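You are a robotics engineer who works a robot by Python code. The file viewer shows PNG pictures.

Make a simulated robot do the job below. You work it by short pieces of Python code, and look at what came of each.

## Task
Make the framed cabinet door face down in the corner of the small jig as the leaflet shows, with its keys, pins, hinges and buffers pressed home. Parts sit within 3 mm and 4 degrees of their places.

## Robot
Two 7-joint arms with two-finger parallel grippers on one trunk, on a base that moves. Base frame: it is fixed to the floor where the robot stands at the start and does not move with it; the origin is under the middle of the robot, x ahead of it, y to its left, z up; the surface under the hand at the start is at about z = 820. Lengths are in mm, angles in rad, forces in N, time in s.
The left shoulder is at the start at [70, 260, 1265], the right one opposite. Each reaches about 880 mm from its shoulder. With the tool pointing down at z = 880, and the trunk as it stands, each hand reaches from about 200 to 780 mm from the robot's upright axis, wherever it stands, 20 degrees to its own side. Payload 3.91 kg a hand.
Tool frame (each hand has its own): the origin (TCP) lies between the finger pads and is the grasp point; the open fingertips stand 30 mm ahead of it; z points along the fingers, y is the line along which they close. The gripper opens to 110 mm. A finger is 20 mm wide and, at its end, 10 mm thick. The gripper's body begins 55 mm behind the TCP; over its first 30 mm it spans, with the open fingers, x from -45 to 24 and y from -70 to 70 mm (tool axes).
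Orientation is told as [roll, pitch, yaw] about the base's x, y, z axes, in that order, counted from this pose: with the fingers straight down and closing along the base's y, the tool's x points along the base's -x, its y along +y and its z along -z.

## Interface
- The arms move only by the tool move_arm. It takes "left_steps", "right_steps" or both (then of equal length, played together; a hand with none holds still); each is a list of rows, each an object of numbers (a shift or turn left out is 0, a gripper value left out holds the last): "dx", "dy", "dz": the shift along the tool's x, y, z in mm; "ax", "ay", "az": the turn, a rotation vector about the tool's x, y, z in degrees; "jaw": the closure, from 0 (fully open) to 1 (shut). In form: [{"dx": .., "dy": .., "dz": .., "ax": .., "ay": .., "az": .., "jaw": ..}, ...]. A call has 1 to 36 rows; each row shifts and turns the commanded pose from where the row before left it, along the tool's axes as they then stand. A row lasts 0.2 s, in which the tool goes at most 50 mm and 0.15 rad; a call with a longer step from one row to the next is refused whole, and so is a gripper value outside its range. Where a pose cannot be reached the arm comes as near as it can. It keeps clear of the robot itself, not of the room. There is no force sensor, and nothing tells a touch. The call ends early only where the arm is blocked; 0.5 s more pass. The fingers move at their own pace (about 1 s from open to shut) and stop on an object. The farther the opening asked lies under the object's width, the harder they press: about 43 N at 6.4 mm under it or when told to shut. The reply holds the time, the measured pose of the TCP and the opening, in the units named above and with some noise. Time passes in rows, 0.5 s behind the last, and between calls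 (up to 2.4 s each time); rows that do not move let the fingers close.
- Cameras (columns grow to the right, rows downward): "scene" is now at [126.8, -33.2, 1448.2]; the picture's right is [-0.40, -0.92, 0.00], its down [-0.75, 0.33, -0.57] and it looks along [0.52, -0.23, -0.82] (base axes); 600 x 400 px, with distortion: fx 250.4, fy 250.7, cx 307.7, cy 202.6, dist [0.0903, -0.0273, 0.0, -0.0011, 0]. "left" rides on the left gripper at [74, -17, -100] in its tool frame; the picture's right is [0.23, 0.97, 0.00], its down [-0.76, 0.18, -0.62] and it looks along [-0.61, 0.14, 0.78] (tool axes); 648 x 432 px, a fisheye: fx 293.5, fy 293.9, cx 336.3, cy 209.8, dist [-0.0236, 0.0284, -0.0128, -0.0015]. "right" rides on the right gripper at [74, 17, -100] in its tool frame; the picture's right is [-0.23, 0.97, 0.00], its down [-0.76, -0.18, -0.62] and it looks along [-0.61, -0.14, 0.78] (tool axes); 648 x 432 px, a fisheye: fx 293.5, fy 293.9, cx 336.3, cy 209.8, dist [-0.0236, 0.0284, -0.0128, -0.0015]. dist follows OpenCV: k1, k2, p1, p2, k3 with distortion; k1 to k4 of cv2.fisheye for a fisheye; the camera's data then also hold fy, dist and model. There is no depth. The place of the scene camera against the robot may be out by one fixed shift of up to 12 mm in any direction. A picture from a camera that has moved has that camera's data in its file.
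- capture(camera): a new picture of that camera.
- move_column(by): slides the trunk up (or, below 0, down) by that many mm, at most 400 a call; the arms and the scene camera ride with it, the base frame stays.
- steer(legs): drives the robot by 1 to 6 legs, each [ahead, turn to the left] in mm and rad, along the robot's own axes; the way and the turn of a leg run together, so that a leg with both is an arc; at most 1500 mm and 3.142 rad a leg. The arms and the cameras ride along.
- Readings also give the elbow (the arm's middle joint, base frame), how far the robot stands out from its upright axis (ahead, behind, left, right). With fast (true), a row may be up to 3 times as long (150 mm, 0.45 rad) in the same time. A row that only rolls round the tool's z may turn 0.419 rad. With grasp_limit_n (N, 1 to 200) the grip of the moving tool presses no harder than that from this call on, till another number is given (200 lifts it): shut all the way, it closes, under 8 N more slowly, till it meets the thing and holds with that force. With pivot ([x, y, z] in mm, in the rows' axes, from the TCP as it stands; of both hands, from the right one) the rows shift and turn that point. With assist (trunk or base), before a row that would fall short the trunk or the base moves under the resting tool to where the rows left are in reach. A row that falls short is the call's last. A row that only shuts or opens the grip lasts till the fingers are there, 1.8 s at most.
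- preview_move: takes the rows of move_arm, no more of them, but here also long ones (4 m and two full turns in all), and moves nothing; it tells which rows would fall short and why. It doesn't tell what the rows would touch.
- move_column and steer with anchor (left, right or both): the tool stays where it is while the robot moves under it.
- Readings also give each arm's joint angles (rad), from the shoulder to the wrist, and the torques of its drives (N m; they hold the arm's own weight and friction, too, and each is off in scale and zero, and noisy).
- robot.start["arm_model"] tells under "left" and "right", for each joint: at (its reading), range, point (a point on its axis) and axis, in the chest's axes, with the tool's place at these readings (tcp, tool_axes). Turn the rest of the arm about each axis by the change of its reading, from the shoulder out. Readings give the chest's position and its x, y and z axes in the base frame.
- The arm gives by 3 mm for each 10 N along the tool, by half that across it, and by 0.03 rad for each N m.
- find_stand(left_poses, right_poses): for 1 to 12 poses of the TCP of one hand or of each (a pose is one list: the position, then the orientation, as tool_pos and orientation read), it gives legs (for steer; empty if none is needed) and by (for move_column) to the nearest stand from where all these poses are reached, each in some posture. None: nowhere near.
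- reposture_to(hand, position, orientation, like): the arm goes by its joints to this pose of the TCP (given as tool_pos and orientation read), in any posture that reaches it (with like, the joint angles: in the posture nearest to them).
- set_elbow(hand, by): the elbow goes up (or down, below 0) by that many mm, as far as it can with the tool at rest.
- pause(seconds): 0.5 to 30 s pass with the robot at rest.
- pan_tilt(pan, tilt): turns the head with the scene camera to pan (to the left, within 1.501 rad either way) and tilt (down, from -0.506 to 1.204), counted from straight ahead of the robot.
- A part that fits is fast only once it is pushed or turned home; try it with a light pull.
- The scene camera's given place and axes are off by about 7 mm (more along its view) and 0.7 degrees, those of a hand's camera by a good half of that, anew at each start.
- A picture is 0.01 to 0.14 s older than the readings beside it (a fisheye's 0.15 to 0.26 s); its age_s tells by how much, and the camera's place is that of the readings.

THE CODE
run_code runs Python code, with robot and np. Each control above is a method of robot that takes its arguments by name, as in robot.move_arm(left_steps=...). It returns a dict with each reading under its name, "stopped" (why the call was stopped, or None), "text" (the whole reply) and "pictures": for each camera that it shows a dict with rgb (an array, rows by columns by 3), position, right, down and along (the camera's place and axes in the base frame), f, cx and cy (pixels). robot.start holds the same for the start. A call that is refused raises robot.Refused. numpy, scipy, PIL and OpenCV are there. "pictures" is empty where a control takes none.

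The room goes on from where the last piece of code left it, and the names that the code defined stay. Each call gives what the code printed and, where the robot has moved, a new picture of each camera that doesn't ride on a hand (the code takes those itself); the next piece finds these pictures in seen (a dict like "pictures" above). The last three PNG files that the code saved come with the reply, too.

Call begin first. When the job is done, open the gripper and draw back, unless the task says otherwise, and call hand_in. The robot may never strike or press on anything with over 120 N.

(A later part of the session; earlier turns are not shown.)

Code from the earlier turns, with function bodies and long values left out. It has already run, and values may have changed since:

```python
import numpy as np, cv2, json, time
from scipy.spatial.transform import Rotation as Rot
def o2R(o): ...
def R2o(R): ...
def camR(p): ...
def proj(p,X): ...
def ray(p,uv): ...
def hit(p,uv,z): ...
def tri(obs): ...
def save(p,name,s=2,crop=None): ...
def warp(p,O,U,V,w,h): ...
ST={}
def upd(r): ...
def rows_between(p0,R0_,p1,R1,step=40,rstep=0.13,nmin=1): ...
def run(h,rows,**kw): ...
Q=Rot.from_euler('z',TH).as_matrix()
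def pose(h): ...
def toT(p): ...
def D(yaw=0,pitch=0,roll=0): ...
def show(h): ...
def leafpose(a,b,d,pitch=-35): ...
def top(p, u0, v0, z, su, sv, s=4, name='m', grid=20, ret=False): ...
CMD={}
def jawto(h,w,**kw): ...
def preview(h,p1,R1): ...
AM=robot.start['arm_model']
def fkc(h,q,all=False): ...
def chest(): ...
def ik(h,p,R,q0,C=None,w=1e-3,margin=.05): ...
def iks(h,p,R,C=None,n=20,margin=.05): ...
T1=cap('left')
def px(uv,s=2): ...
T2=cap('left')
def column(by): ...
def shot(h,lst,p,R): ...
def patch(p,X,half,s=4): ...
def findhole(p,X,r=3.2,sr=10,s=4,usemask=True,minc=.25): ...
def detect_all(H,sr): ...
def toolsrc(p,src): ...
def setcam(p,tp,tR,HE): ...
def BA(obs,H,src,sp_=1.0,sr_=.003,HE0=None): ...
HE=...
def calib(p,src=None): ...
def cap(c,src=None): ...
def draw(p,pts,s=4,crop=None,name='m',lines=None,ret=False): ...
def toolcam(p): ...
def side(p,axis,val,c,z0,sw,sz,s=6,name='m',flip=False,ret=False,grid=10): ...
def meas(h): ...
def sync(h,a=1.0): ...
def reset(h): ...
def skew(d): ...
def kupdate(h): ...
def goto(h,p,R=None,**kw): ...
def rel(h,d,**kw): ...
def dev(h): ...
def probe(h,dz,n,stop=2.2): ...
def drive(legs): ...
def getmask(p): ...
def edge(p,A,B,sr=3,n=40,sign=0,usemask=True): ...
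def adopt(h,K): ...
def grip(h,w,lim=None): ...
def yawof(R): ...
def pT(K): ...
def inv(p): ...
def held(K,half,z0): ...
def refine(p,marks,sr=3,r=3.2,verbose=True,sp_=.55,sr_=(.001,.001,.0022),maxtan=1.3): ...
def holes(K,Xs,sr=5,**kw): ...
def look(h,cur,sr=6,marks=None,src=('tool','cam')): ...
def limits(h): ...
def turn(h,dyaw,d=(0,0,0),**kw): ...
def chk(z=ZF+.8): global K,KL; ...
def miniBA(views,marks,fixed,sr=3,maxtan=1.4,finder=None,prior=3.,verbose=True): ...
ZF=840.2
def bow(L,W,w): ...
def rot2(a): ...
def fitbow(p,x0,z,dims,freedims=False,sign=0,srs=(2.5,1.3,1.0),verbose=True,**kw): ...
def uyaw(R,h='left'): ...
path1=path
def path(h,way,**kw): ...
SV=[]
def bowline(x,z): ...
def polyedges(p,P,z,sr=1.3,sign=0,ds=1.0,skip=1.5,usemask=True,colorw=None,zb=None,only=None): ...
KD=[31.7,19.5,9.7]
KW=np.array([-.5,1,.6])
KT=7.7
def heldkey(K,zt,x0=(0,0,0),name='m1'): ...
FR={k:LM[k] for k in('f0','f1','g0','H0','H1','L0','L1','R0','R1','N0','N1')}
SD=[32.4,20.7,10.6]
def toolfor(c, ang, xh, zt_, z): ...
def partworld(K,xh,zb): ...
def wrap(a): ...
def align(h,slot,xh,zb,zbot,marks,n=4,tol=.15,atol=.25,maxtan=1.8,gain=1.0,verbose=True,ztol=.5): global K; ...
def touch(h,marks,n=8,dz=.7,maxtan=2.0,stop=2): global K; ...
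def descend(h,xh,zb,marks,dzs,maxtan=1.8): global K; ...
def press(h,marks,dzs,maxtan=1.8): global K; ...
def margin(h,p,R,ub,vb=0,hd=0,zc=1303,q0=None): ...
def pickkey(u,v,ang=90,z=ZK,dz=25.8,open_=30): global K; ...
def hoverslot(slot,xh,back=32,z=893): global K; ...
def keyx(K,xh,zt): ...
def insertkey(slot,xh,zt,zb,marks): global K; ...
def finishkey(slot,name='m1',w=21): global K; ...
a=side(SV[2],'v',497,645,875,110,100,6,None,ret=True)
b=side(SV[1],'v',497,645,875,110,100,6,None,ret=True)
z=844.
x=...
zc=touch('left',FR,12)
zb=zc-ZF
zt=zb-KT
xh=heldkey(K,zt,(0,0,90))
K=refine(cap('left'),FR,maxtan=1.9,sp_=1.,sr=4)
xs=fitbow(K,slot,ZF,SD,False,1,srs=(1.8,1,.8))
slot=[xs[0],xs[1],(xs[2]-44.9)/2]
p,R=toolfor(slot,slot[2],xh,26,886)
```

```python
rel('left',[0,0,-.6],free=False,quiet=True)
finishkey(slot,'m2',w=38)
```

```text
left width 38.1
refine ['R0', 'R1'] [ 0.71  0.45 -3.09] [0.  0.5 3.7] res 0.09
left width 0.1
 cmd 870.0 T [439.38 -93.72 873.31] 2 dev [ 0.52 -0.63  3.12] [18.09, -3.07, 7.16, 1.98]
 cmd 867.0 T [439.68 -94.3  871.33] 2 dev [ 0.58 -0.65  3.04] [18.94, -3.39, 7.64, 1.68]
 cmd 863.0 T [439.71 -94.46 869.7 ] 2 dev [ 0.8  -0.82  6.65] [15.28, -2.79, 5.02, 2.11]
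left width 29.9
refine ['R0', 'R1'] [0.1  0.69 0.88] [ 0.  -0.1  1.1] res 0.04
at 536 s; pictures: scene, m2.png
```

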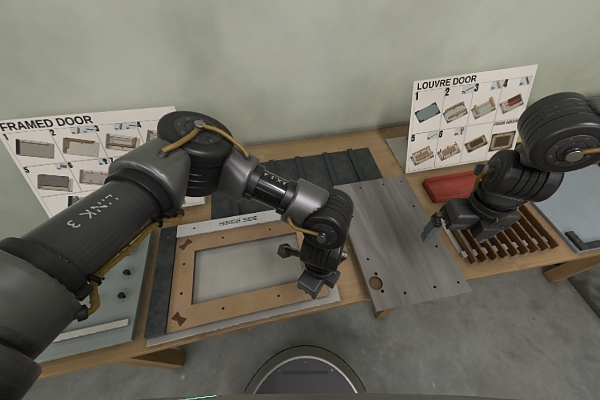

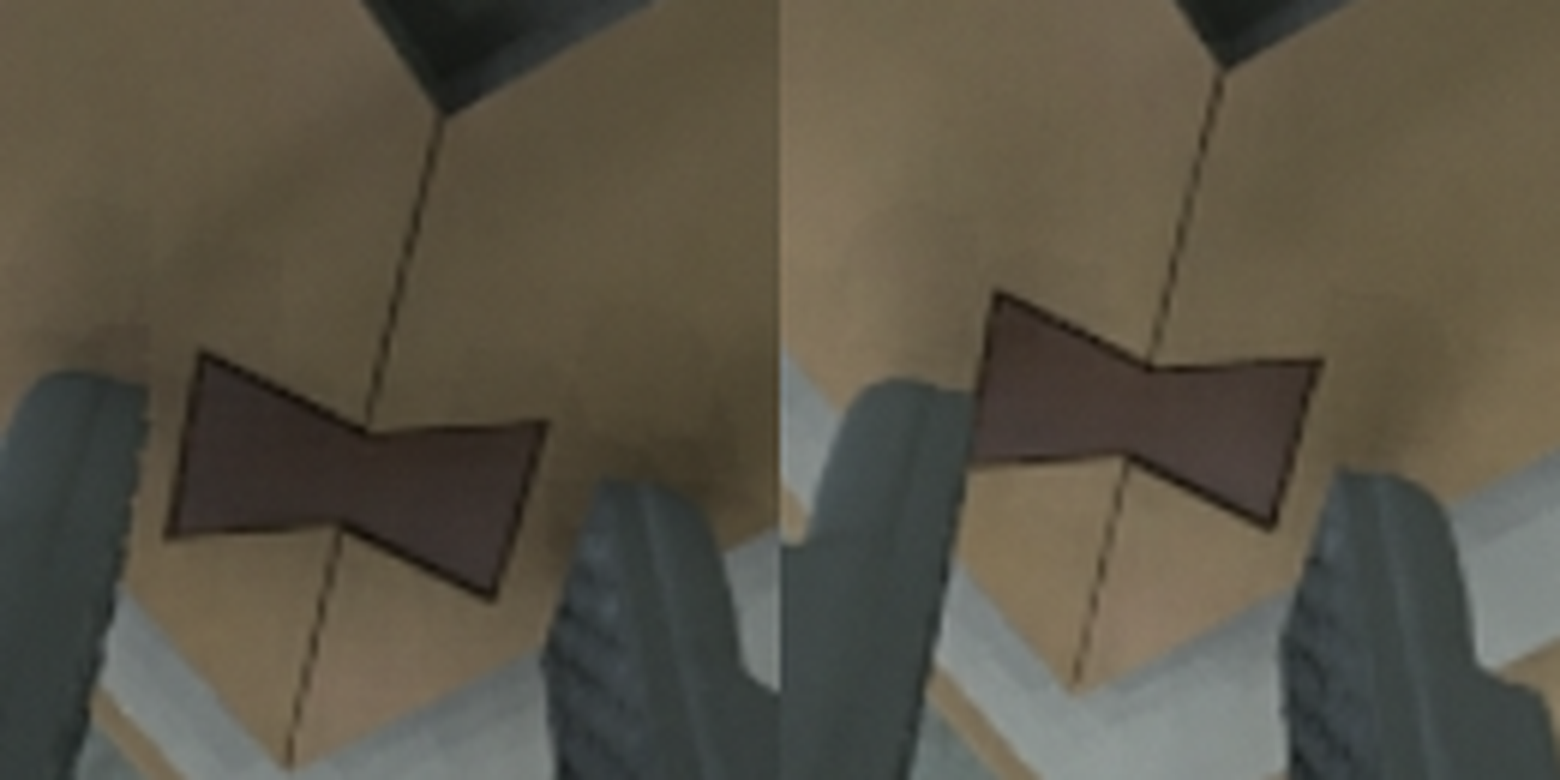

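```python
SLOTS={'NR':[438.85,-94.05],'FR':[639.0,-93.6],'FL':[638.4,250.9],'NL':[438.35,250.4]}
def cornerpress(c,name):
    global K
    su=1 if c[0]>540 else -1; sv=1 if c[1]>80 else -1
    out=np.array([su,sv,0.])/np.sqrt(2); R=Rot.from_rotvec(np.cross([0,0,1],out)*np.radians(11)).as_matrix()@D(-180)
    cs=np.array([[x,y,30.] for x in(-9.5,9.5) for y in(-8.5,8.5)]); k=cs[np.argmin((cs@R.T)[:,2])]
    p=np.array([c[0],c[1],ZF])-R@k
    goto('left',p+[0,0,30],R,jaw=0,quiet=True); goto('left',p+[0,0,6],R,step=8,tail=2,quiet=True)
    K=refine(cap('left'),FR,maxtan=2.2,sp_=1.,sr=4); adopt('left',K)
    goto('left',p+[0,0,1],R,step=3,free=False,quiet=True,tail=1)
    for dz in(2,4,4):
        rel('left',[0,0,-dz],free=False,quiet=True,tail=1,step=2)
        K=refine(cap('left',('tool','cam')),FR,maxtan=2.2,sp_=1.5,sr=4,verbose=False)
        print(name,'corner',(K['T'][0]+K['T'][1]@k).round(2),'dev',dev('left')[0],ST['left_joint torques'][:4])
    im=K['rgb'][90:210,270:400]
    rel('left',[0,0,12],step=4,free=False,quiet=True); rel('left',[0,0,25],free=False,quiet=True); return im
grip('left',0)
ims=[cornerpress(SLOTS[n],n) for n in('NR','FR','FL','NL')]
save(np.vstack([np.hstack(ims[:2]),np.hstack(ims[2:])]),'m1',4)
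```

```text
left width 0.0
refine ['R1', 'N0', 'N1'] [0.65 0.73 0.3 ] [  0.2  -0.  -10.4] res 0.25
NR corner [438.27 -94.15 841.08] dev [-0.36 -0.92 -0.02] [17.81, -2.45, 6.68, 1.86]
NR corner [438.16 -94.43 839.2 ] dev [-1.31 -0.89  4.38] [15.19, -3.09, 6.08, 0.39]
NR corner [438.13 -94.41 838.83] dev [-0.9  -1.76  7.01] [12.74, -1.34, 4.25, 1.45]
refine ['f1', 'H0', 'H1'] [-0.13  0.15  0.5 ] [ 0.3 -0.   0.3] res 0.04
FR corner [640.28 -92.99 840.23] dev [0.54 0.19 1.11] [23.38, -1.49, 4.68, -1.08]
FR corner [639.83 -93.03 839.84] dev [0.45 0.19 4.74] [19.53, -2.51, 3.76, -1.35]
FR corner [639.72 -92.96 839.09] dev [-0.07  1.03  7.85] [16.16, -1.73, 2.97, -1.43]
refine ['f0', 'g0', 'H0', 'H1'] [ 0.29 -0.18  0.55] [ 1.3 -0.3 -0. ] res 0.19
FL corner [639.   251.68 840.29] dev [0.05 0.66 1.4 ] [19.02, 0.56, 7.62, 0.75]
FL corner [638.83 251.13 838.92] dev [-0.04  0.32  4.5 ] [16.4, 0.06, 5.44, 1.08]
FL corner [638.9  251.12 838.52] dev [-0.22  0.14  7.48] [12.24, -0.68, 4.5, -0.31]
refine ['L1', 'N0', 'N1'] [ 1.3   0.48 -0.6 ] [-0.1 -0.   0.4] res 0.18
NL corner [436.83 250.09 840.61] dev [-2.75 -0.31  1.39] [11.75, 4.85, 4.49, 4.4]
NL corner [436.91 250.09 839.38] dev [-3.16 -0.75  4.1 ] [11.05, 3.81, 3.44, 2.77]
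NL corner [436.91 250.09 838.61] dev [-3.16 -0.77  7.71] [7.8, 3.03, 2.37, 1.5]
at 569 s; pictures: scene, m1.png
```

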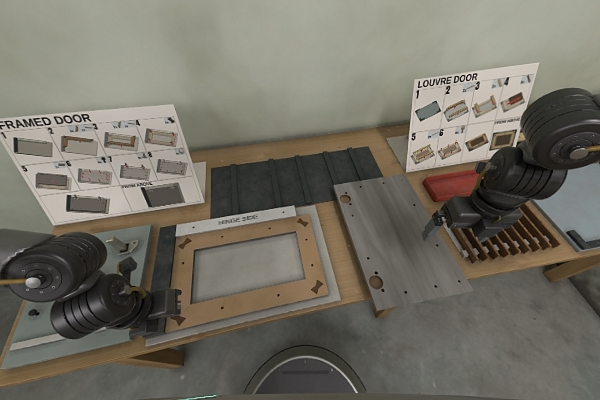

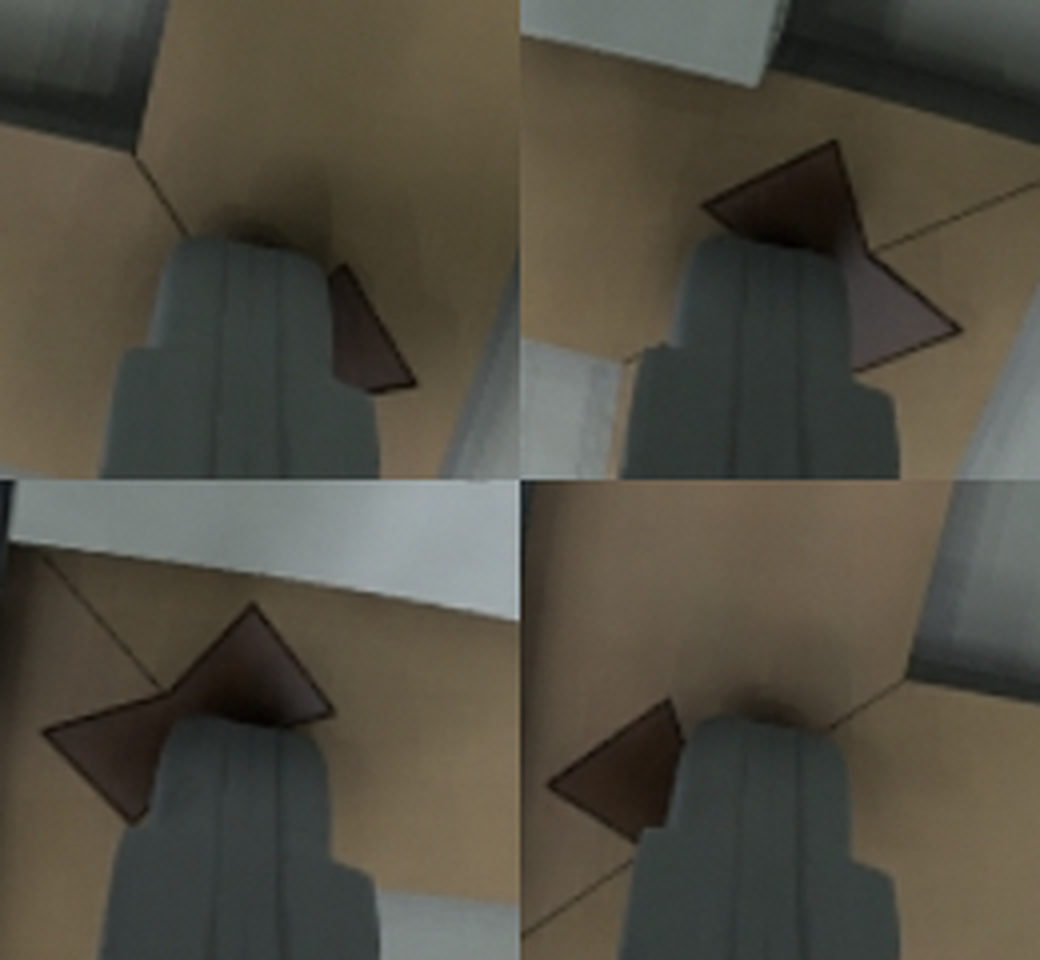

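```python
goto('left',[520,330,960],D(-150),jaw=110)
T1c=setcam(T1,T1['tp'],T1['tR'],HE['left']); T2c=setcam(T2,T2['tp'],T2['tR'],HE['left'])
r180=lambda uv:np.array([647,431])-px(uv)
print('feet',hit(T1c,px([[160,420],[203,385]]),0).round(),hit(T2c,r180([[1045,850]]),0).round(),'corner',hit(T2c,r180([[1119,571]]),800).round())
def Hz(alpha,up=1):
    z=np.array([np.cos(np.radians(alpha)),np.sin(np.radians(alpha)),0]); y=np.array([0,0,float(up)]); return np.c_[np.cross(y,z),y,z]
print(Hz(0,-1))
import time
def bestq(h,p,R,C,seeds):
    rg=np.array(AM[h]['range']); best=(-1,None)
    for q in seeds:
        qq,e=ik(h,p,R,q,C,margin=0.05)
        if e>.5: continue
        m0=.05
        for m in(.15,.3,.45):
            q2,e=ik(h,p,R,qq,C,margin=m)
            if e>.5: break
            qq=q2;m0=m
        if m0>best[0]: best=(m0,qq)
    return best
def Cb(ub,vb,hd,zc): return (np.array([ub,vb,zc],float),Rot.from_euler('z',hd,degrees=True).as_matrix())
PICK=np.array([351+32,-471.5+20.4,858.5]); PLACE=np.array([340+20.4,270-32,847.2])
seeds=[np.array([.3,.4,0,1.5,0,0,0.]),np.array([.8,.6,-1,1.6,0,0,0.])]
t=time.time()
for h in('right','left'):
  for (ub,vb) in((-150,0),(-150,-200),(-150,200),(-150,-400)):
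    for nm,p,al in(('pick',PICK,32.4),('place',PLACE,-57.6)):
        out=[]
        for hd in(-90,-60,-30,0,30,60):
            out.append(bestq(h,p,Hz(al,-1),Cb(ub,vb,hd,1230),seeds[:1])[0])
        print(h,ub,vb,nm,out)
print(time.time()-t)
```

```text
OFF [-3.7 -0.9  1.1] 0.5
feet [[-1189.  -699.     0.]
 [ -903.  -498.     0.]] [[-890. -487.    0.]] corner [[-825. -615.  800.]]
[[ 0.  0.  1.]
 [-1.  0.  0.]
 [ 0. -1.  0.]]
right -150 0 pick [-1, -1, 0.45, 0.45, 0.45, 0.15]
right -150 0 place [-1, -1, -1, -1, -1, -1]
right -150 -200 pick [-1, -1, 0.45, 0.45, 0.45, 0.15]
right -150 -200 place [-1, -1, -1, -1, -1, -1]
right -150 200 pick [-1, -1, -1, 0.3, -1, -1]
right -150 200 place [-1, -1, -1, -1, -1, -1]
right -150 -400 pick [-1, -1, 0.3, 0.45, 0.45, 0.15]
right -150 -400 place [-1, -1, -1, -1, -1, -1]
left -150 0 pick [0.15, -1, -1, -1, -1, -1]
left -150 0 place [-1, 0.15, 0.45, 0.45, 0.45, -1]
left -150 -200 pick [0.05, -1, -1, -1, -1, -1]
left -150 -200 place [-1, 0.15, 0.3, 0.45, -1, -1]
left -150 200 pick [-1, -1, -1, -1, -1, -1]
left -150 200 place [0.05, 0.3, 0.45, 0.45, 0.3, -1]
left -150 -400 pick [0.05, 0.05, -1, -1, -1, -1]
left -150 -400 place [-1, -1, -1, -1, -1, -1]
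5.764890909194946
at 571 s; pictures: scene
```

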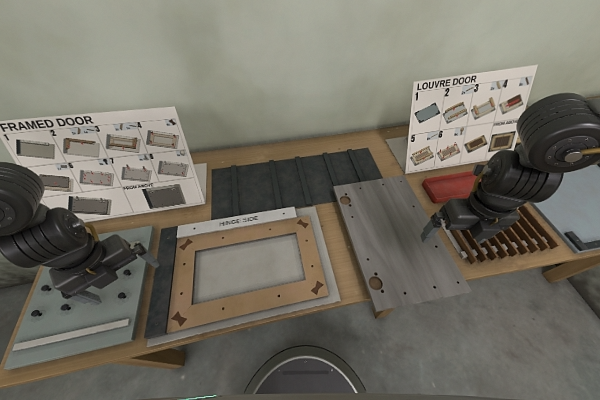

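```python
def elbow_ok(h,q):
    _,_,pts=fkc(h,q,True); s=1 if h=='left' else -1; e=pts[3]; w=pts[5]
    for t in np.linspace(0,1,5):
        x=e+(w-e)*t
        if x[0]<170 and s*x[1]<230: return False
    return True
res={}
for h in('right','left'):
    seed=np.array([.3,.5,0,1.5,0,0,0.])
    for ub in(-300,-150,0):
        for vb in range(-600,701,100):
            row=[]
            for nm,p,al in(('pick',PICK,32.4),('place',PLACE,-57.6)):
                ok=[]
                for hd in range(-90,61,15):
                    C=Cb(ub,vb,hd,1150); w=p-190*Hz(al)[:,2]; sh=C[0]+C[1]@np.array([70,260*(1 if h=='left' else -1),0])
                    if np.linalg.norm(w-sh)>680: continue
                    q,e=ik(h,p,Hz(al,-1),seed,C,margin=.15)
                    if e<.5 and elbow_ok(h,q): ok.append(hd)
                row.append(ok)
            res[h,ub,vb]=row
            if row[0] or row[1]: print(h,ub,vb,row)
```

```text
right -300 -600 [[0, 15, 30, 45, 60], []]
right -300 -500 [[-15, 0, 15, 30, 45, 60], []]
right -300 -400 [[-15, 0, 15, 30, 45, 60], []]
right -300 -300 [[-30, -15, 0, 15, 30, 45, 60], []]
right -300 -200 [[-30, -15, 0, 15, 30, 45, 60], []]
right -300 -100 [[-15, 0, 15, 30, 45, 60], []]
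right -300 0 [[-15, 0, 15, 30, 45, 60], [60]]
right -300 100 [[0, 15, 30, 45], []]
right -300 300 [[], [60]]
right -300 400 [[], [45, 60]]
right -300 500 [[], [-15, 15, 30, 45, 60]]
right -300 600 [[], [-15, 0, 15, 30, 45, 60]]
right -300 700 [[], [-15, 0, 15, 30, 45, 60]]
right -150 -600 [[-15, 0, 30, 45, 60], []]
right -150 -500 [[-30, -15, 0, 15, 30, 45], []]
right -150 -400 [[-45, -30, -15, 0, 15, 30], []]
right -150 -300 [[-45, -30, -15, 0, 15, 30, 45], []]
right -150 -200 [[-45, -30, -15, 0, 15, 30, 45], []]
right -150 -100 [[-45, -30, -15, 0, 15, 30, 45, 60], []]
right -150 0 [[-45, -30, -15, 0, 15, 30, 45, 60], []]
right -150 100 [[-30, -15, 0, 15, 30, 45, 60], []]
right -150 200 [[-15, 0, 15, 30], []]
right -150 600 [[], [-15]]
right -150 700 [[], [-45, -30, -15, 0, 15, 30, 45, 60]]
right 0 -400 [[-60, -45], []]
right 0 -300 [[-75, -60, -45, -30, -15, 0], []]
right 0 -200 [[-75, -60, -45, -30, -15, 0, 15], []]
right 0 -100 [[-75, -60, -45, -30, -15, 0, 15, 30], []]
right 0 0 [[-60, -45, -30, -15, 0, 15, 30, 45], []]
right 0 100 [[-45, -30, -15, 0, 15, 30], []]
right 0 200 [[-30, -15, 0, 15], []]
right 0 300 [[0], []]
right 0 700 [[], [-60]]
left -300 -600 [[-90, -75, -60, -30, -15, 0], []]
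left -300 -500 [[-90, -75, -45, -30], []]
left -300 -400 [[-90, -75, -60, -45], []]
left -300 -300 [[-90, -75, -60], []]
left -300 -200 [[-90, -75], [-45, -30, -15, 0]]
left -300 -100 [[-90, -75, -60], [-60, -45, -30, -15, 0, 15]]
left -300 0 [[-90, -75], [-75, -60, -45, -30, -15, 0, 15]]
left -300 100 [[], [-90, -75, -60, -45, -30, -15, 0, 15]]
left -300 200 [[], [-90, -75, -60, -45, -30, -15, 0, 15]]
left -300 300 [[], [-90, -75, -60, -45, -30, -15, 0, 15]]
left -300 400 [[], [-90, -75, -60, -45, -30, -15, 0]]
left -300 500 [[], [-90, -75, -60, -45, -30, -15]]
left -300 600 [[], [-90, -75, -60, -45, -30]]
left -300 700 [[], [-90, -75, -60, -45]]
left -150 -300 [[], [-30, -15, 0, 15]]
left -150 -200 [[], [-30, -15, 0, 15, 30]]
left -150 -100 [[], [-45, -30, -15, 0, 15, 30, 45]]
left -150 0 [[-75], [-60, -45, -30, -15, 0, 15, 30, 45]]
left -150 100 [[-90], [-60, -45, -30, -15, 0, 15, 30, 45]]
left -150 200 [[], [-60, -45, -30, -15, 0, 15, 30, 45]]
left -150 300 [[], [-75, -60, -45, -30, -15, 0, 15, 30]]
left -150 400 [[], [-75, -60, -45, -30, -15, 0, 15]]
left -150 500 [[], [-90, -75, -60, -45, -30, -15, 0]]
left -150 600 [[], [-90, -75, -60, -45, -30, -15]]
left -150 700 [[], [-90, -75, -60, -45, -30]]
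left 0 -400 [[], [-15, 0, 15]]
left 0 -300 [[], [-15, 0, 15, 30, 45]]
left 0 -200 [[], [-15, 0, 15, 30, 45, 60]]
left 0 -100 [[], [-30, -15, 0, 15, 30, 45, 60]]
left 0 0 [[], [-45, -30, -15, 0, 15, 30, 45, 60]]
left 0 100 [[-90], [-30, -15, 0, 15, 30, 45, 60]]
left 0 200 [[], [-60, -15, 0, 15, 30, 45, 60]]
left 0 300 [[], [45]]
left 0 600 [[], [-90, -15]]
left 0 700 [[], [-90, -45, -30]]
at 571 s; pictures: none, as the robot has not moved
```

```python
seed=np.array([.3,.5,0,1.5,0,0,0.])
for zc in(1100,1180,1260):
  for hd in(-80,-70):
    C=Cb(-300,-100,hd,zc); m,q=bestq('left',PICK,Hz(32.4,-1),C,[seed,np.array([1.,.3,-1.2,1.3,0,0,0]),np.array([1.,.3,1.2,1.3,0,0,0])])
    if q is not None: print(zc,hd,m,q.round(2),(C[0]+fkc('left',q,True)[2][[3,5]]@C[1].T).round().tolist())
  C=Cb(-300,-100,-30,zc); m,q=bestq('left',PLACE,Hz(-57.6,-1),C,[seed]); print(' place',zc,m,q if q is None else q.round(2))
goto('left',[600,250,1030],D(-150)); goto('right',[520,-330,1030],D(-180))
show('left');show('right'); print(chest())
drive([[0,np.radians(25.2)],[-420,0]])
show('left');show('right')
```

```text
1100 -80 0.15 [ 0.9  -0.23  1.04  1.38  0.9   0.65  0.95] [[-39.0, -433.0, 881.0], [223.0, -553.0, 858.0]]
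1100 -70 0.15 [ 0.95 -0.25  0.77  1.03  1.24  0.68  1.24] [[7.0, -397.0, 901.0], [223.0, -553.0, 858.0]]
 place 1100 0.45 [-0.38  0.83  0.84  1.42 -1.02  0.68  2.13]
1180 -80 0.15 [ 0.92 -0.21  1.29  1.18  0.73  0.83  1.05] [[-28.0, -431.0, 958.0], [223.0, -553.0, 858.0]]
1180 -70 0.15 [ 0.99 -0.25  1.21  0.86  0.92  1.    1.23] [[15.0, -399.0, 986.0], [223.0, -553.0, 858.0]]
 place 1180 0.45 [-0.31  0.83  0.63  1.17 -1.02  0.81  1.89]
1260 -80 0.3 [ 0.91 -0.1   1.51  0.86  0.61  1.05  1.15] [[13.0, -421.0, 1029.0], [223.0, -553.0, 858.0]]
1260 -70 0.3 [ 0.99 -0.1   1.57  0.49  0.55  1.33  1.11] [[70.0, -377.0, 1051.0], [223.0, -553.0, 858.0]]
 place 1260 0.45 [-0.1   0.89  0.22  0.75 -1.02  1.07  1.63]
left [ 599.6  250.9 1030.7] [   0.23    0.   -150.  ] w 110.3 q [1.74, 0.895, -2.014, 2.105, -1.246, -0.066, 0.328] t 573.6
right [ 519.8 -329.5 1030.7] [  0.    -0.11 179.85] w 109.9 q [1.721, 0.593, -1.995, 1.984, -1.211, -0.016, -0.405] t 573.6
(array([ 108.75513707,    0.56582688, 1342.6       ]), array([[ 0.98038691,  0.19700909,  0.00043   ],
       [-0.19700909,  0.98038691,  0.00027404],
       [-0.0003    , -0.0004    ,  1.        ]]))
chest [-292.3  -99.8 1342.8] [ 0.   -0.19 13.65] 
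left [  47.   336.  1031.6] [   0.4     0.29 -124.85] w 110.3 q [1.738, 0.895, -2.012, 2.105, -1.246, -0.068, 0.328] t 577.3
right [ 221.4 -221.9 1032.4] [  -0.11    0.23 -154.87] w 109.9 q [1.721, 0.599, -1.993, 1.99, -1.211, -0.019, -0.412] t 577.3
at 577 s; pictures: scene
```

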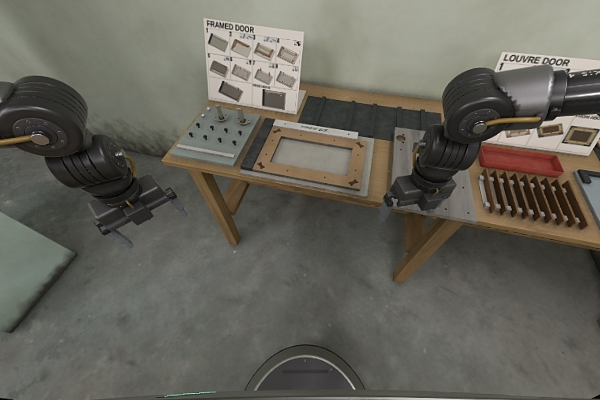

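```python
drive([[0,np.radians(-90)]]); column(-110)
upd(robot.pan_tilt(pan=0.9,tilt=0.75))
show('left')
AL=32.4; dz_=Hz(AL)[:,2]
PRE=PICK-130*dz_+[0,0,60]
C=chest(); m,q=bestq('left',PRE,Hz(AL,-1),C,[np.array([0.92,-0.21,1.29,1.18,0.73,0.83,1.05])]); print(m,q.round(2))
m,q2=bestq('left',PICK,Hz(AL,-1),C,[q]); print(m,q2.round(2))
for s in iks('left',PICK,Hz(AL,-1),n=30): print(s)
```

```text
chest [-289.   -97.9 1343.1] [  0.04   0.02 -76.94] 
chest [-288.6  -97.7 1232.8]
left [ 143.1 -441.4  921.7] [  0.17   0.   144.44] w 110.3 q [1.735, 0.894, -2.011, 2.103, -1.246, -0.07, 0.328] t 584.9
0.05 [ 1.07 -0.35  1.34  0.85  1.12  1.19  1.43]
0.3 [ 0.92 -0.1   1.22  0.72  1.11  0.97  1.51]
(np.float64(0.29), array([ 0.92, -0.11,  1.23,  0.75,  1.07,  0.98,  1.47]), array([ 378.,  246., -222.]))
(np.float64(0.29), array([ 0.92, -0.11,  1.23,  0.75,  1.07,  0.98,  1.47]), array([ 378.,  247., -222.]))
(np.float64(0.26), array([ 0.92, -0.15,  1.29,  0.82,  0.94,  1.  ,  1.36]), array([ 376.,  235., -223.]))
(np.float64(0.24), array([ 0.93, -0.06,  1.18,  0.62,  1.23,  0.97,  1.63]), array([ 381.,  266., -217.]))
(np.float64(0.2), array([ 0.94, -0.2 ,  1.45,  0.95,  0.62,  1.03,  1.09]), array([ 377.,  214., -219.]))
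(np.float64(0.19), array([ 1.05, -0.21,  1.99,  0.99, -0.41,  1.05,  0.34]), array([ 390.,  210., -198.]))
(np.float64(0.18), array([ 1.04, -0.22,  1.93,  1.01, -0.3 ,  1.05,  0.42]), array([ 388.,  206., -199.]))
(np.float64(0.17), array([ 1.02, -0.23,  1.84,  1.02, -0.13,  1.06,  0.55]), array([ 386.,  202., -202.]))
(np.float64(0.17), array([ 0.98, -0.23,  1.63,  1.01,  0.27,  1.05,  0.83]), array([ 380.,  203., -211.]))
(np.float64(0.14), array([ 0.95, -0.02,  1.18,  0.5 ,  1.32,  0.99,  1.74]), array([ 386.,  283., -209.]))
(np.float64(0.13), array([ 0.96, -0.  ,  1.19,  0.47,  1.34,  1.  ,  1.76]), array([ 387.,  287., -207.]))
(np.float64(0.06), array([ 0.81,  0.13,  1.88,  0.13, -1.41,  1.49, -0.64]), array([ 334.,  339., -261.]))
(np.float64(0.06), array([ 0.89,  0.04,  2.21,  0.32, -1.4 ,  1.15, -0.59]), array([ 352.,  301., -250.]))
(np.float64(0.05), array([ 0.8 ,  0.26, -1.7 ,  0.08,  1.4 , -1.93,  2.5 ]), array([ 335.,  329., -263.]))
(np.float64(0.05), array([ 0.8 ,  0.16,  1.79,  0.08, -1.4 ,  1.58, -0.64]), array([ 331.,  349., -261.]))
(np.float64(0.05), array([ 1.01,  0.31, -1.04,  0.08, -1.4 , -1.93, -1.23]), array([ 390.,  349., -183.]))
(np.float64(0.05), array([ 0.8 ,  0.26, -1.7 ,  0.08,  1.4 , -1.93,  2.5 ]), array([ 335.,  329., -263.]))
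(np.float64(0.05), array([ 0.8 ,  0.26, -1.7 ,  0.08,  1.4 , -1.93,  2.5 ]), array([ 335.,  329., -263.]))
(np.float64(0.05), array([ 1.01,  0.31, -1.04,  0.08, -1.4 , -1.93, -1.23]), array([ 390.,  349., -183.]))
(np.float64(0.05), array([ 1.01,  0.31, -1.04,  0.08, -1.4 , -1.93, -1.23]), array([ 390.,  349., -183.]))
(np.float64(0.05), array([ 1.01,  0.31, -1.04,  0.09, -1.4 , -1.93, -1.23]), array([ 390.,  349., -183.]))
at 585 s; pictures: scene
```

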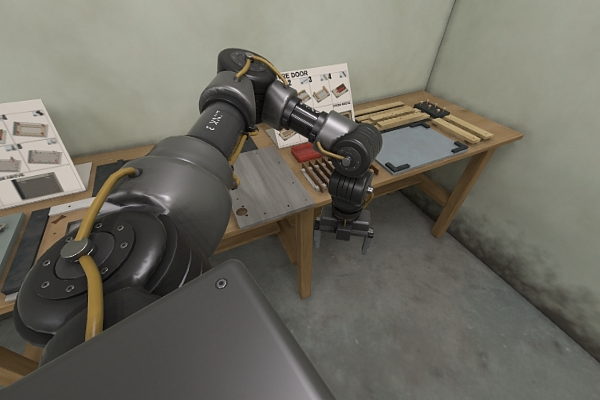

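```python
def repost(h,p,R,like=None):
    kw={} if like is None else dict(like=[float(a) for a in like])
    r=upd(robot.reposture_to(hand=h,position=[float(a) for a in Q@np.array(p,float)],orientation=[float(a) for a in R2o(Q@R)],**kw)); CMD.pop(h,None); print(r['text'].split('clock:')[0]); return r
column(120)
PRE=PICK-100*dz_+[0,0,20]
C=chest(); m,q=bestq('left',PRE+[0,0,120],Hz(AL,-1),C,[np.array([0.92,-0.21,1.29,1.18,0.73,0.83,1.05])]); print(m,q.round(2))
repost('left',PRE+[0,0,120],Hz(AL,-1),q); print(pose('left'),ST['left_joint angles'])
K=cap('left'); save(K,'l')
```

```text
chest [-289.3  -96.4 1356.3]
0.15 [ 1.04 -0.25  1.46  0.73  1.    1.26  1.42]

(array([ 299.40199515, -504.79224964,  999.        ]), array([[ 0.53304239, -0.00387205,  0.84607968],
       [-0.84606726,  0.00465198,  0.53305585],
       [-0.00599996, -0.99998168, -0.00079631]])) [1.03, -0.286, 1.442, 0.805, 0.935, 1.223, 1.342]
at 595 s; pictures: scene, l.png
```

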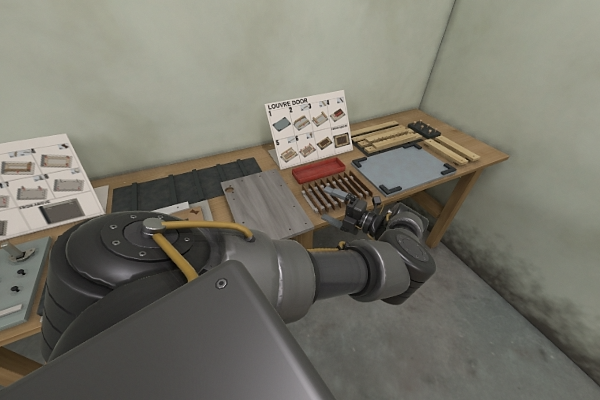

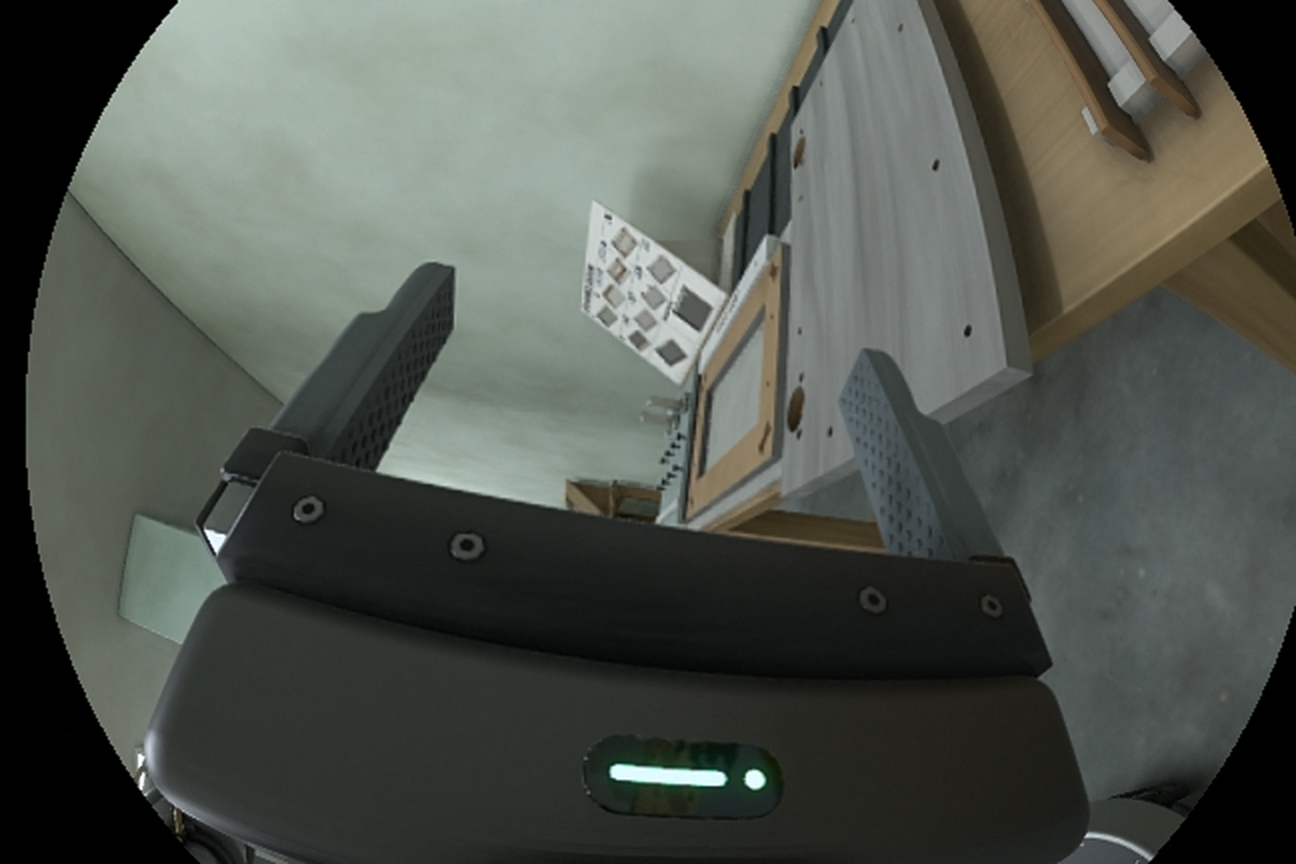

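```python
def gH(p,R=None,**kw): return path1('left',[(p,R)],**kw)
def rH(d,**kw):
    if 'left' not in CMD: reset('left')
    return gH(CMD['left'][0]+np.array(d,float),**kw)
print(hit(K,px([[1008,368],[968,331],[935,164]]),865.5).round(1),hit(K,px([[1032,375]]),851.5).round(1))
grip('left',40)
column(-175); print(pose('left')[0],ST['left_joint angles'])
upd(robot.pause(seconds=.5)); K=cap('left')
def persp(p,look,up=(0,0,1),f=700,w=1200,h=700,name='m1',ret=False):
    z=np.array(look,float)-p['position']; z/=np.linalg.norm(z); x=np.cross(z,up); x/=np.linalg.norm(x); y=np.cross(z,x)
    im=warp(p,p['position']+z*f-x*w/2-y*h/2,x,y,w,h)
    if name: save(im,name,1)
    if ret: return im
persp(K,[400,-430,845],f=900); side(K,'u',430,-380,840,260,70,5,'m2')
```

```text
[[ 349.6 -474.1  865.5]
 [ 376.3 -451.7  865.5]
 [ 479.2 -447.3  865.5]] [[ 350.2 -473.3  851.5]]
left width 41.9
chest [-287.6  -97.2 1177.5]
[ 297.74471558 -505.22053041  825.5       ] [1.03, -0.281, 1.431, 0.794, 0.965, 1.22, 1.375]
at 602 s; pictures: scene, m1.png, m2.png
```

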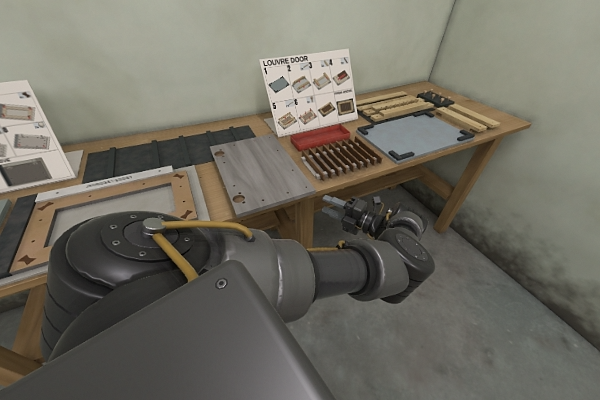

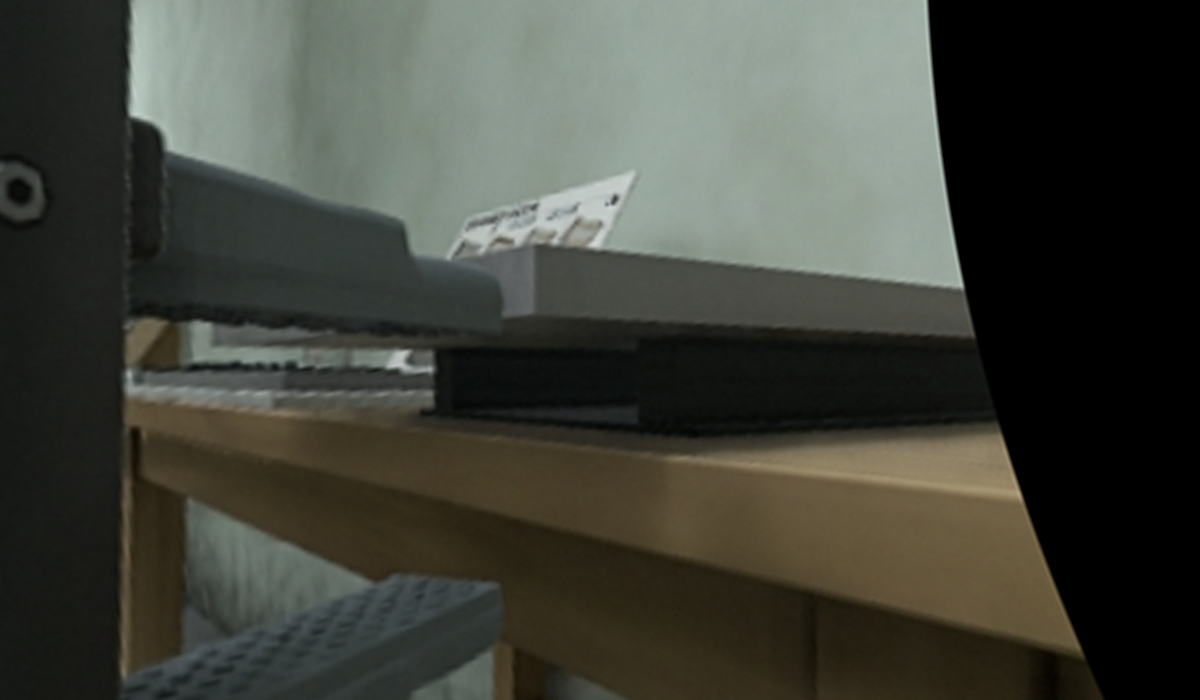

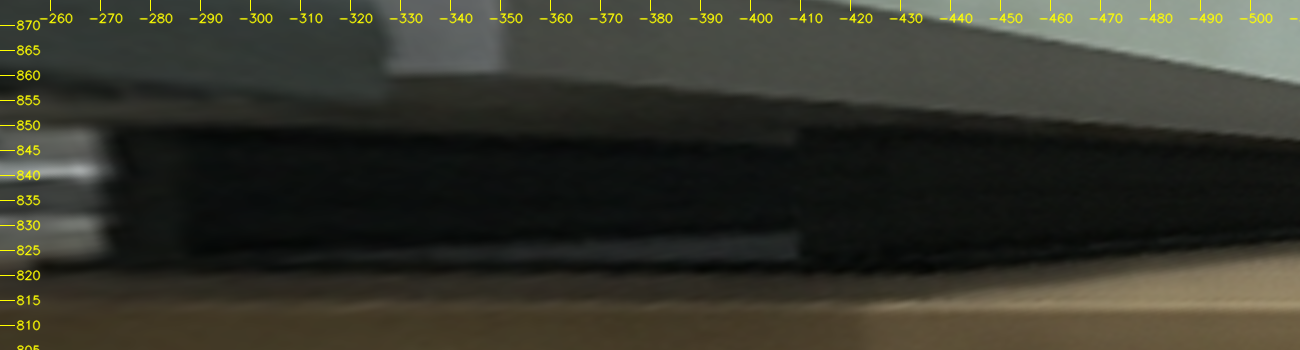

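```python
column(60); grip('left',26)
COR=np.array([350.1,-473.5,858.5]); RH=Hz(32.5,-1); dz_=RH[:,2]
gH(COR-45*dz_,RH,step=15,tail=3); print(pose('left')[0],ST['left_joint angles'],dev('left'))
K=cap('left'); persp(K,COR,f=1400)
draw(K,[],5,(250,60,450,240),'m2',[[COR+[0,0,-7],COR+[0,0,7],COR+[100,0,7]],[COR+[0,0,-7],COR+[100,0,-7]],[COR+[0,0,7],COR+[0,60,7]]])
```

```text
chest [-288.   -98.5 1239.4]
left width 26.1
[ 314.07741738 -497.27680007  859.        ] [1.016, -0.211, 1.511, 0.693, 0.888, 1.279, 1.368] (array([ 0.92,  0.18, -0.1 ]), array([-0.08, -0.05, -0.13]))
at 606 s; pictures: scene, m1.png, m2.png
```

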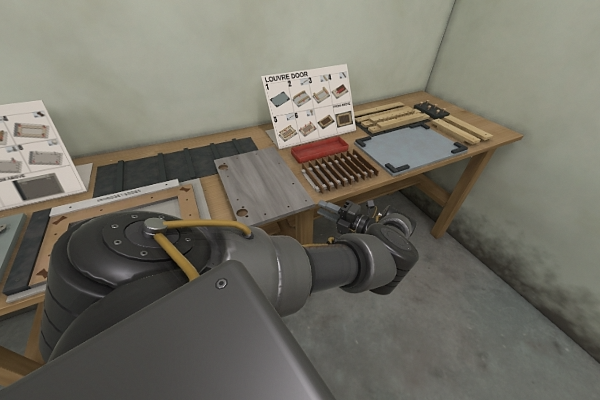

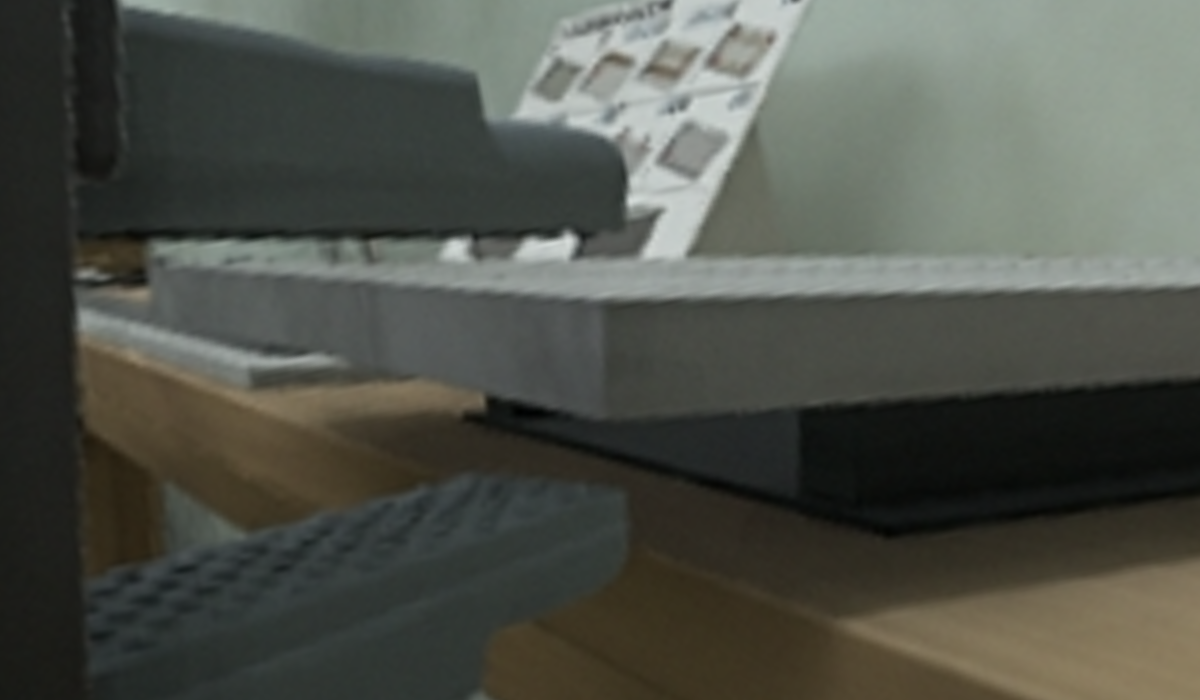

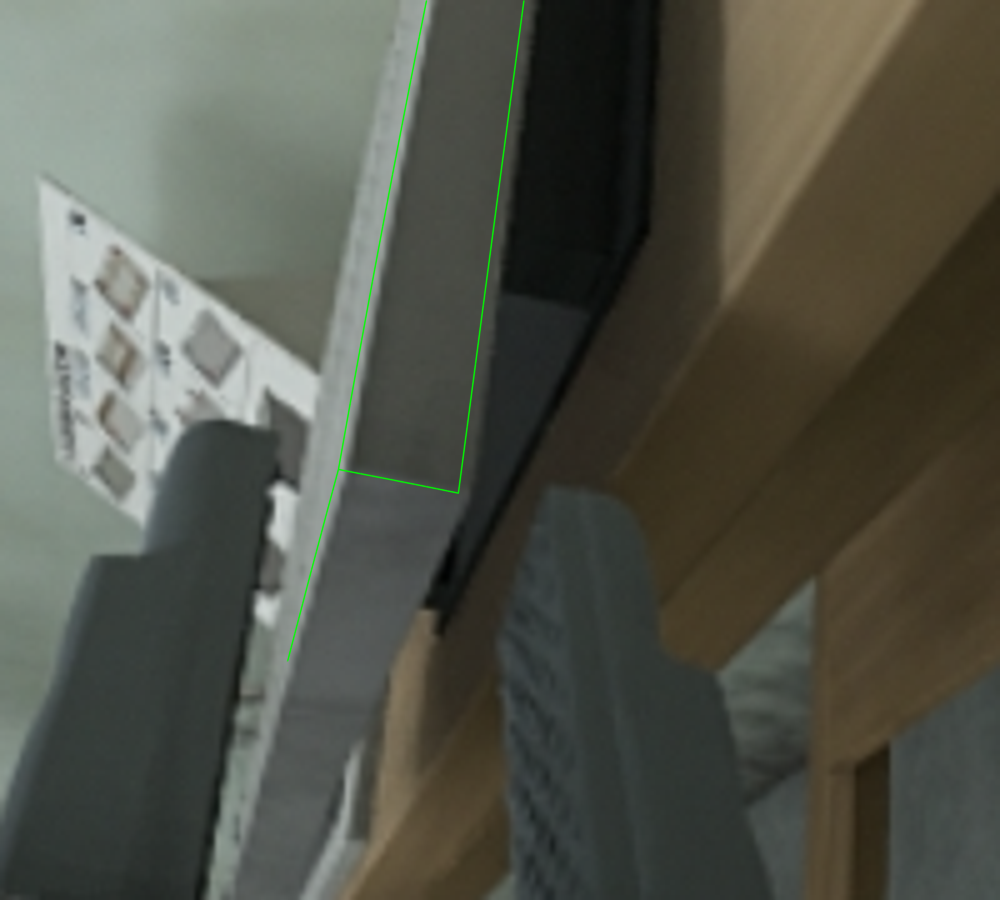

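```python
COR[2]=857.5
gH(COR-20*dz_,RH,step=10,tail=1,free=False); print(dev('left'))
gH(COR+38*dz_,RH,step=10,tail=3,free=False); print(pose('left')[0],ST['left_joint angles'],dev('left'),ST['left_joint torques'])
K=cap('left'); persp(K,COR+30*dz_,f=900,name='m1')
draw(K,[],4,(230,20,480,260),'m2',[[COR+[0,0,-7.2],COR+[0,0,7.2],COR+[150,0,7.2]],[COR+[0,0,-7.2],COR+[150,0,-7.2]],[COR+[0,0,7.2],COR+[0,60,7.2]]])
```

```text
(array([-0.03,  0.64, -0.8 ]), array([ 0.02, -0.12,  0.32]))
[ 380.83229571 -453.68739518  856.7       ] [0.937, -0.134, 1.361, 0.782, 0.89, 1.059, 1.337] (array([-0.63, -0.04, -1.2 ]), array([ 0.06, -0.1 ,  0.31])) [22.18, 2.15, -4.28, 4.04, -0.34, 1.04, 0.05]
at 609 s; pictures: scene, m1.png, m2.png
```

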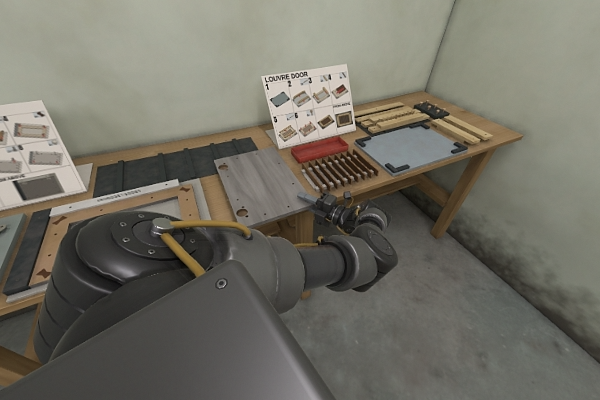

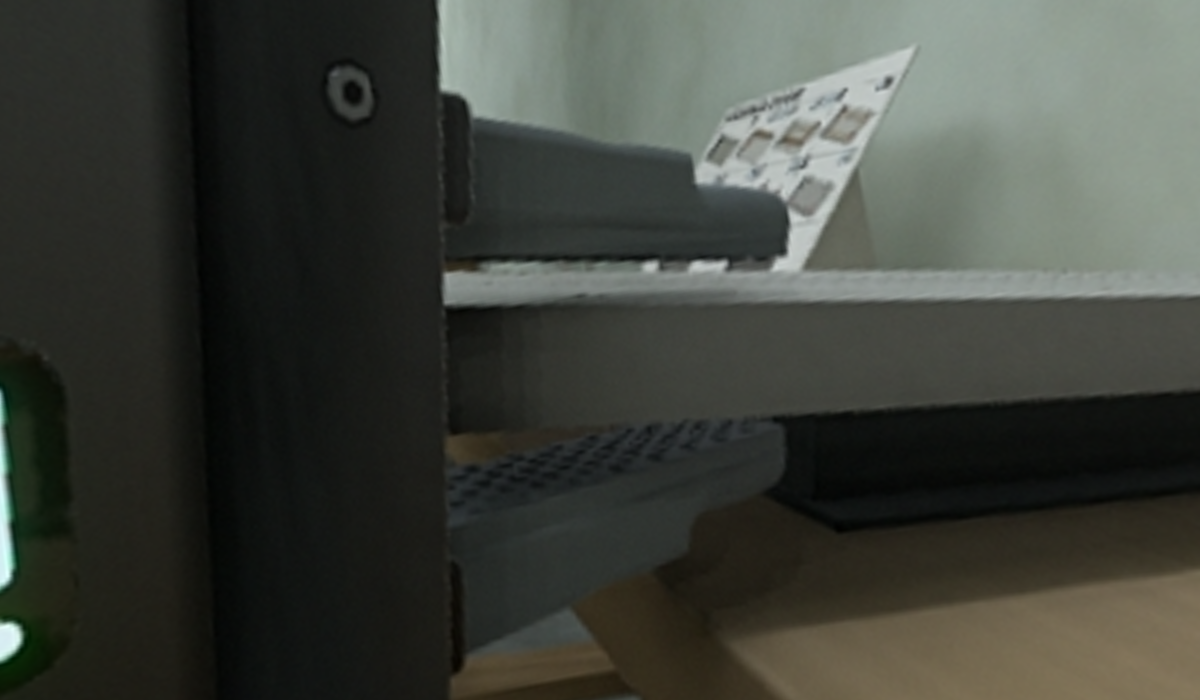

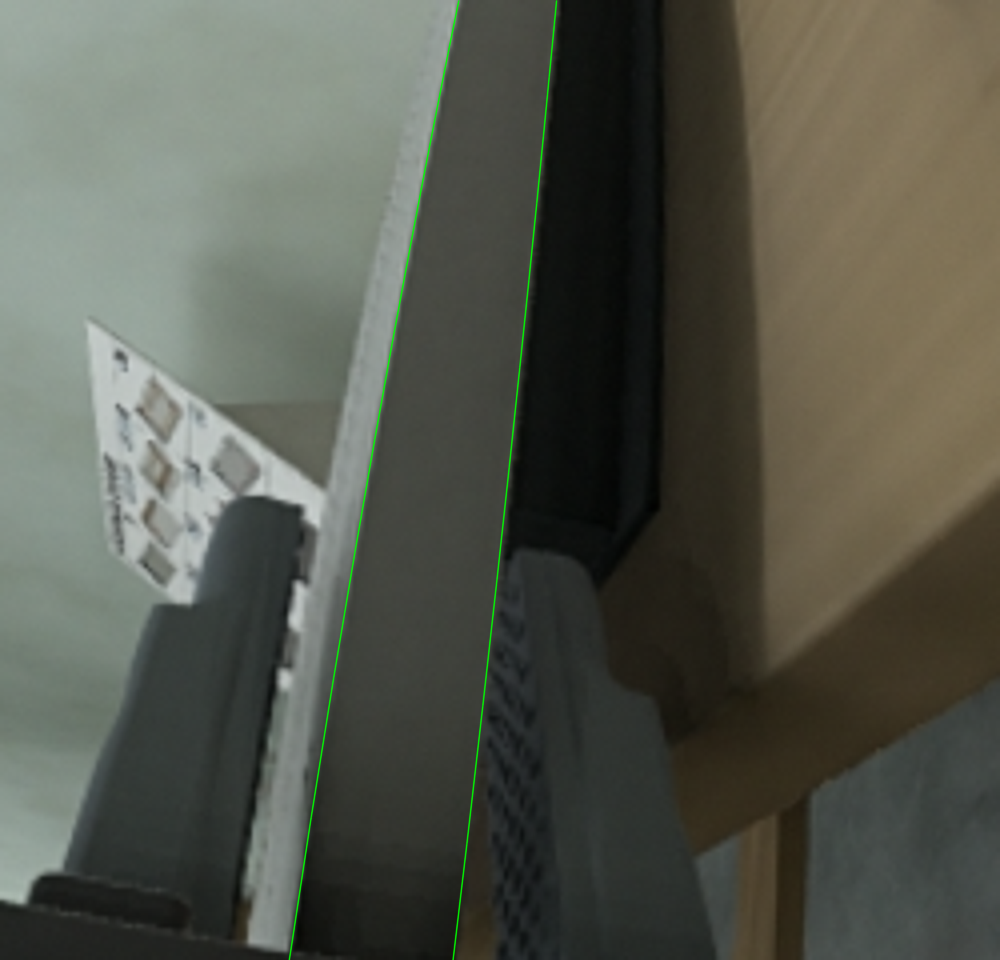

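```python
def Rp(al,pitch=0,roll=0): return Hz(al,-1)@Rot.from_euler('XZ',[pitch,roll],degrees=True).as_matrix()
def att(R):
    al=np.degrees(np.arctan2(R[1,2],R[0,2])); e=Rot.from_matrix(Hz(al,-1).T@R).as_euler('XZY',degrees=True); return np.round([al,e[0],e[1]],2)
def hstat():
    p,R=meas('left'); print('TCP',p.round(1),'att',att(R),'w',ST['left_grip_width'],'tq',ST['left_joint torques'],'lim',limits('left').round(2))
rH([0,0,.7],free=False); grip('left',0,200); run('left',[{},{}]); hstat()
K0=cap('left',('tool','cam')); G0=CMD['left'][0].copy()
# panel corners (top face) in the tool frame as gripped
PC=np.array([[0,0],[395,0],[395,251.5],[0,251.5]])+COR[:2]; PCw=np.c_[PC,np.full(4,COR[2]+7.1)]
PT=(PCw-K0['T'][0])@K0['T'][1]; print(PT.round(1))
gH(G0+[0,0,4],Rp(32.5,1.0),step=2,free=False,quiet=True,tail=2); hstat()
gH(G0+[0,0,9],Rp(32.5,2.0),step=2,free=False,quiet=True,tail=2); hstat()
K=cap('left',('tool','cam')); persp(K,[480,-440,858],f=900,name='m1')
```

```text
left width 14.8
TCP [ 381.7 -453.   856.8] att [32.81  0.04  0.01] w 14.9 tq [22.31, 2.08, -5.06, 4.38, -0.33, 0.75, 0.11] lim [2.03 0.27 1.21 0.75 0.57 0.95 1.67]
[[   0.1   -7.8  -37.6]
 [ 214.2   -7.7  294.3]
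 [   2.8   -7.5  430.6]
 [-211.3   -7.7   98.6]]
TCP [ 381.6 -452.4  858.6] att [32.74 -0.27  0.14] w 14.9 tq [25.33, 3.52, -7.44, 6.4, -0.62, 2.91, 0.02] lim [2.03 0.25 1.23 0.78 0.57 0.98 1.67]
TCP [ 382.4 -454.2  864.7] att [32.86 -1.02  0.04] w 14.9 tq [24.75, 4.08, -8.22, 6.09, -1.02, 4.43, 0.17] lim [2.03 0.25 1.24 0.8  0.56 1.   1.68]
at 613 s; pictures: scene, m1.png
```

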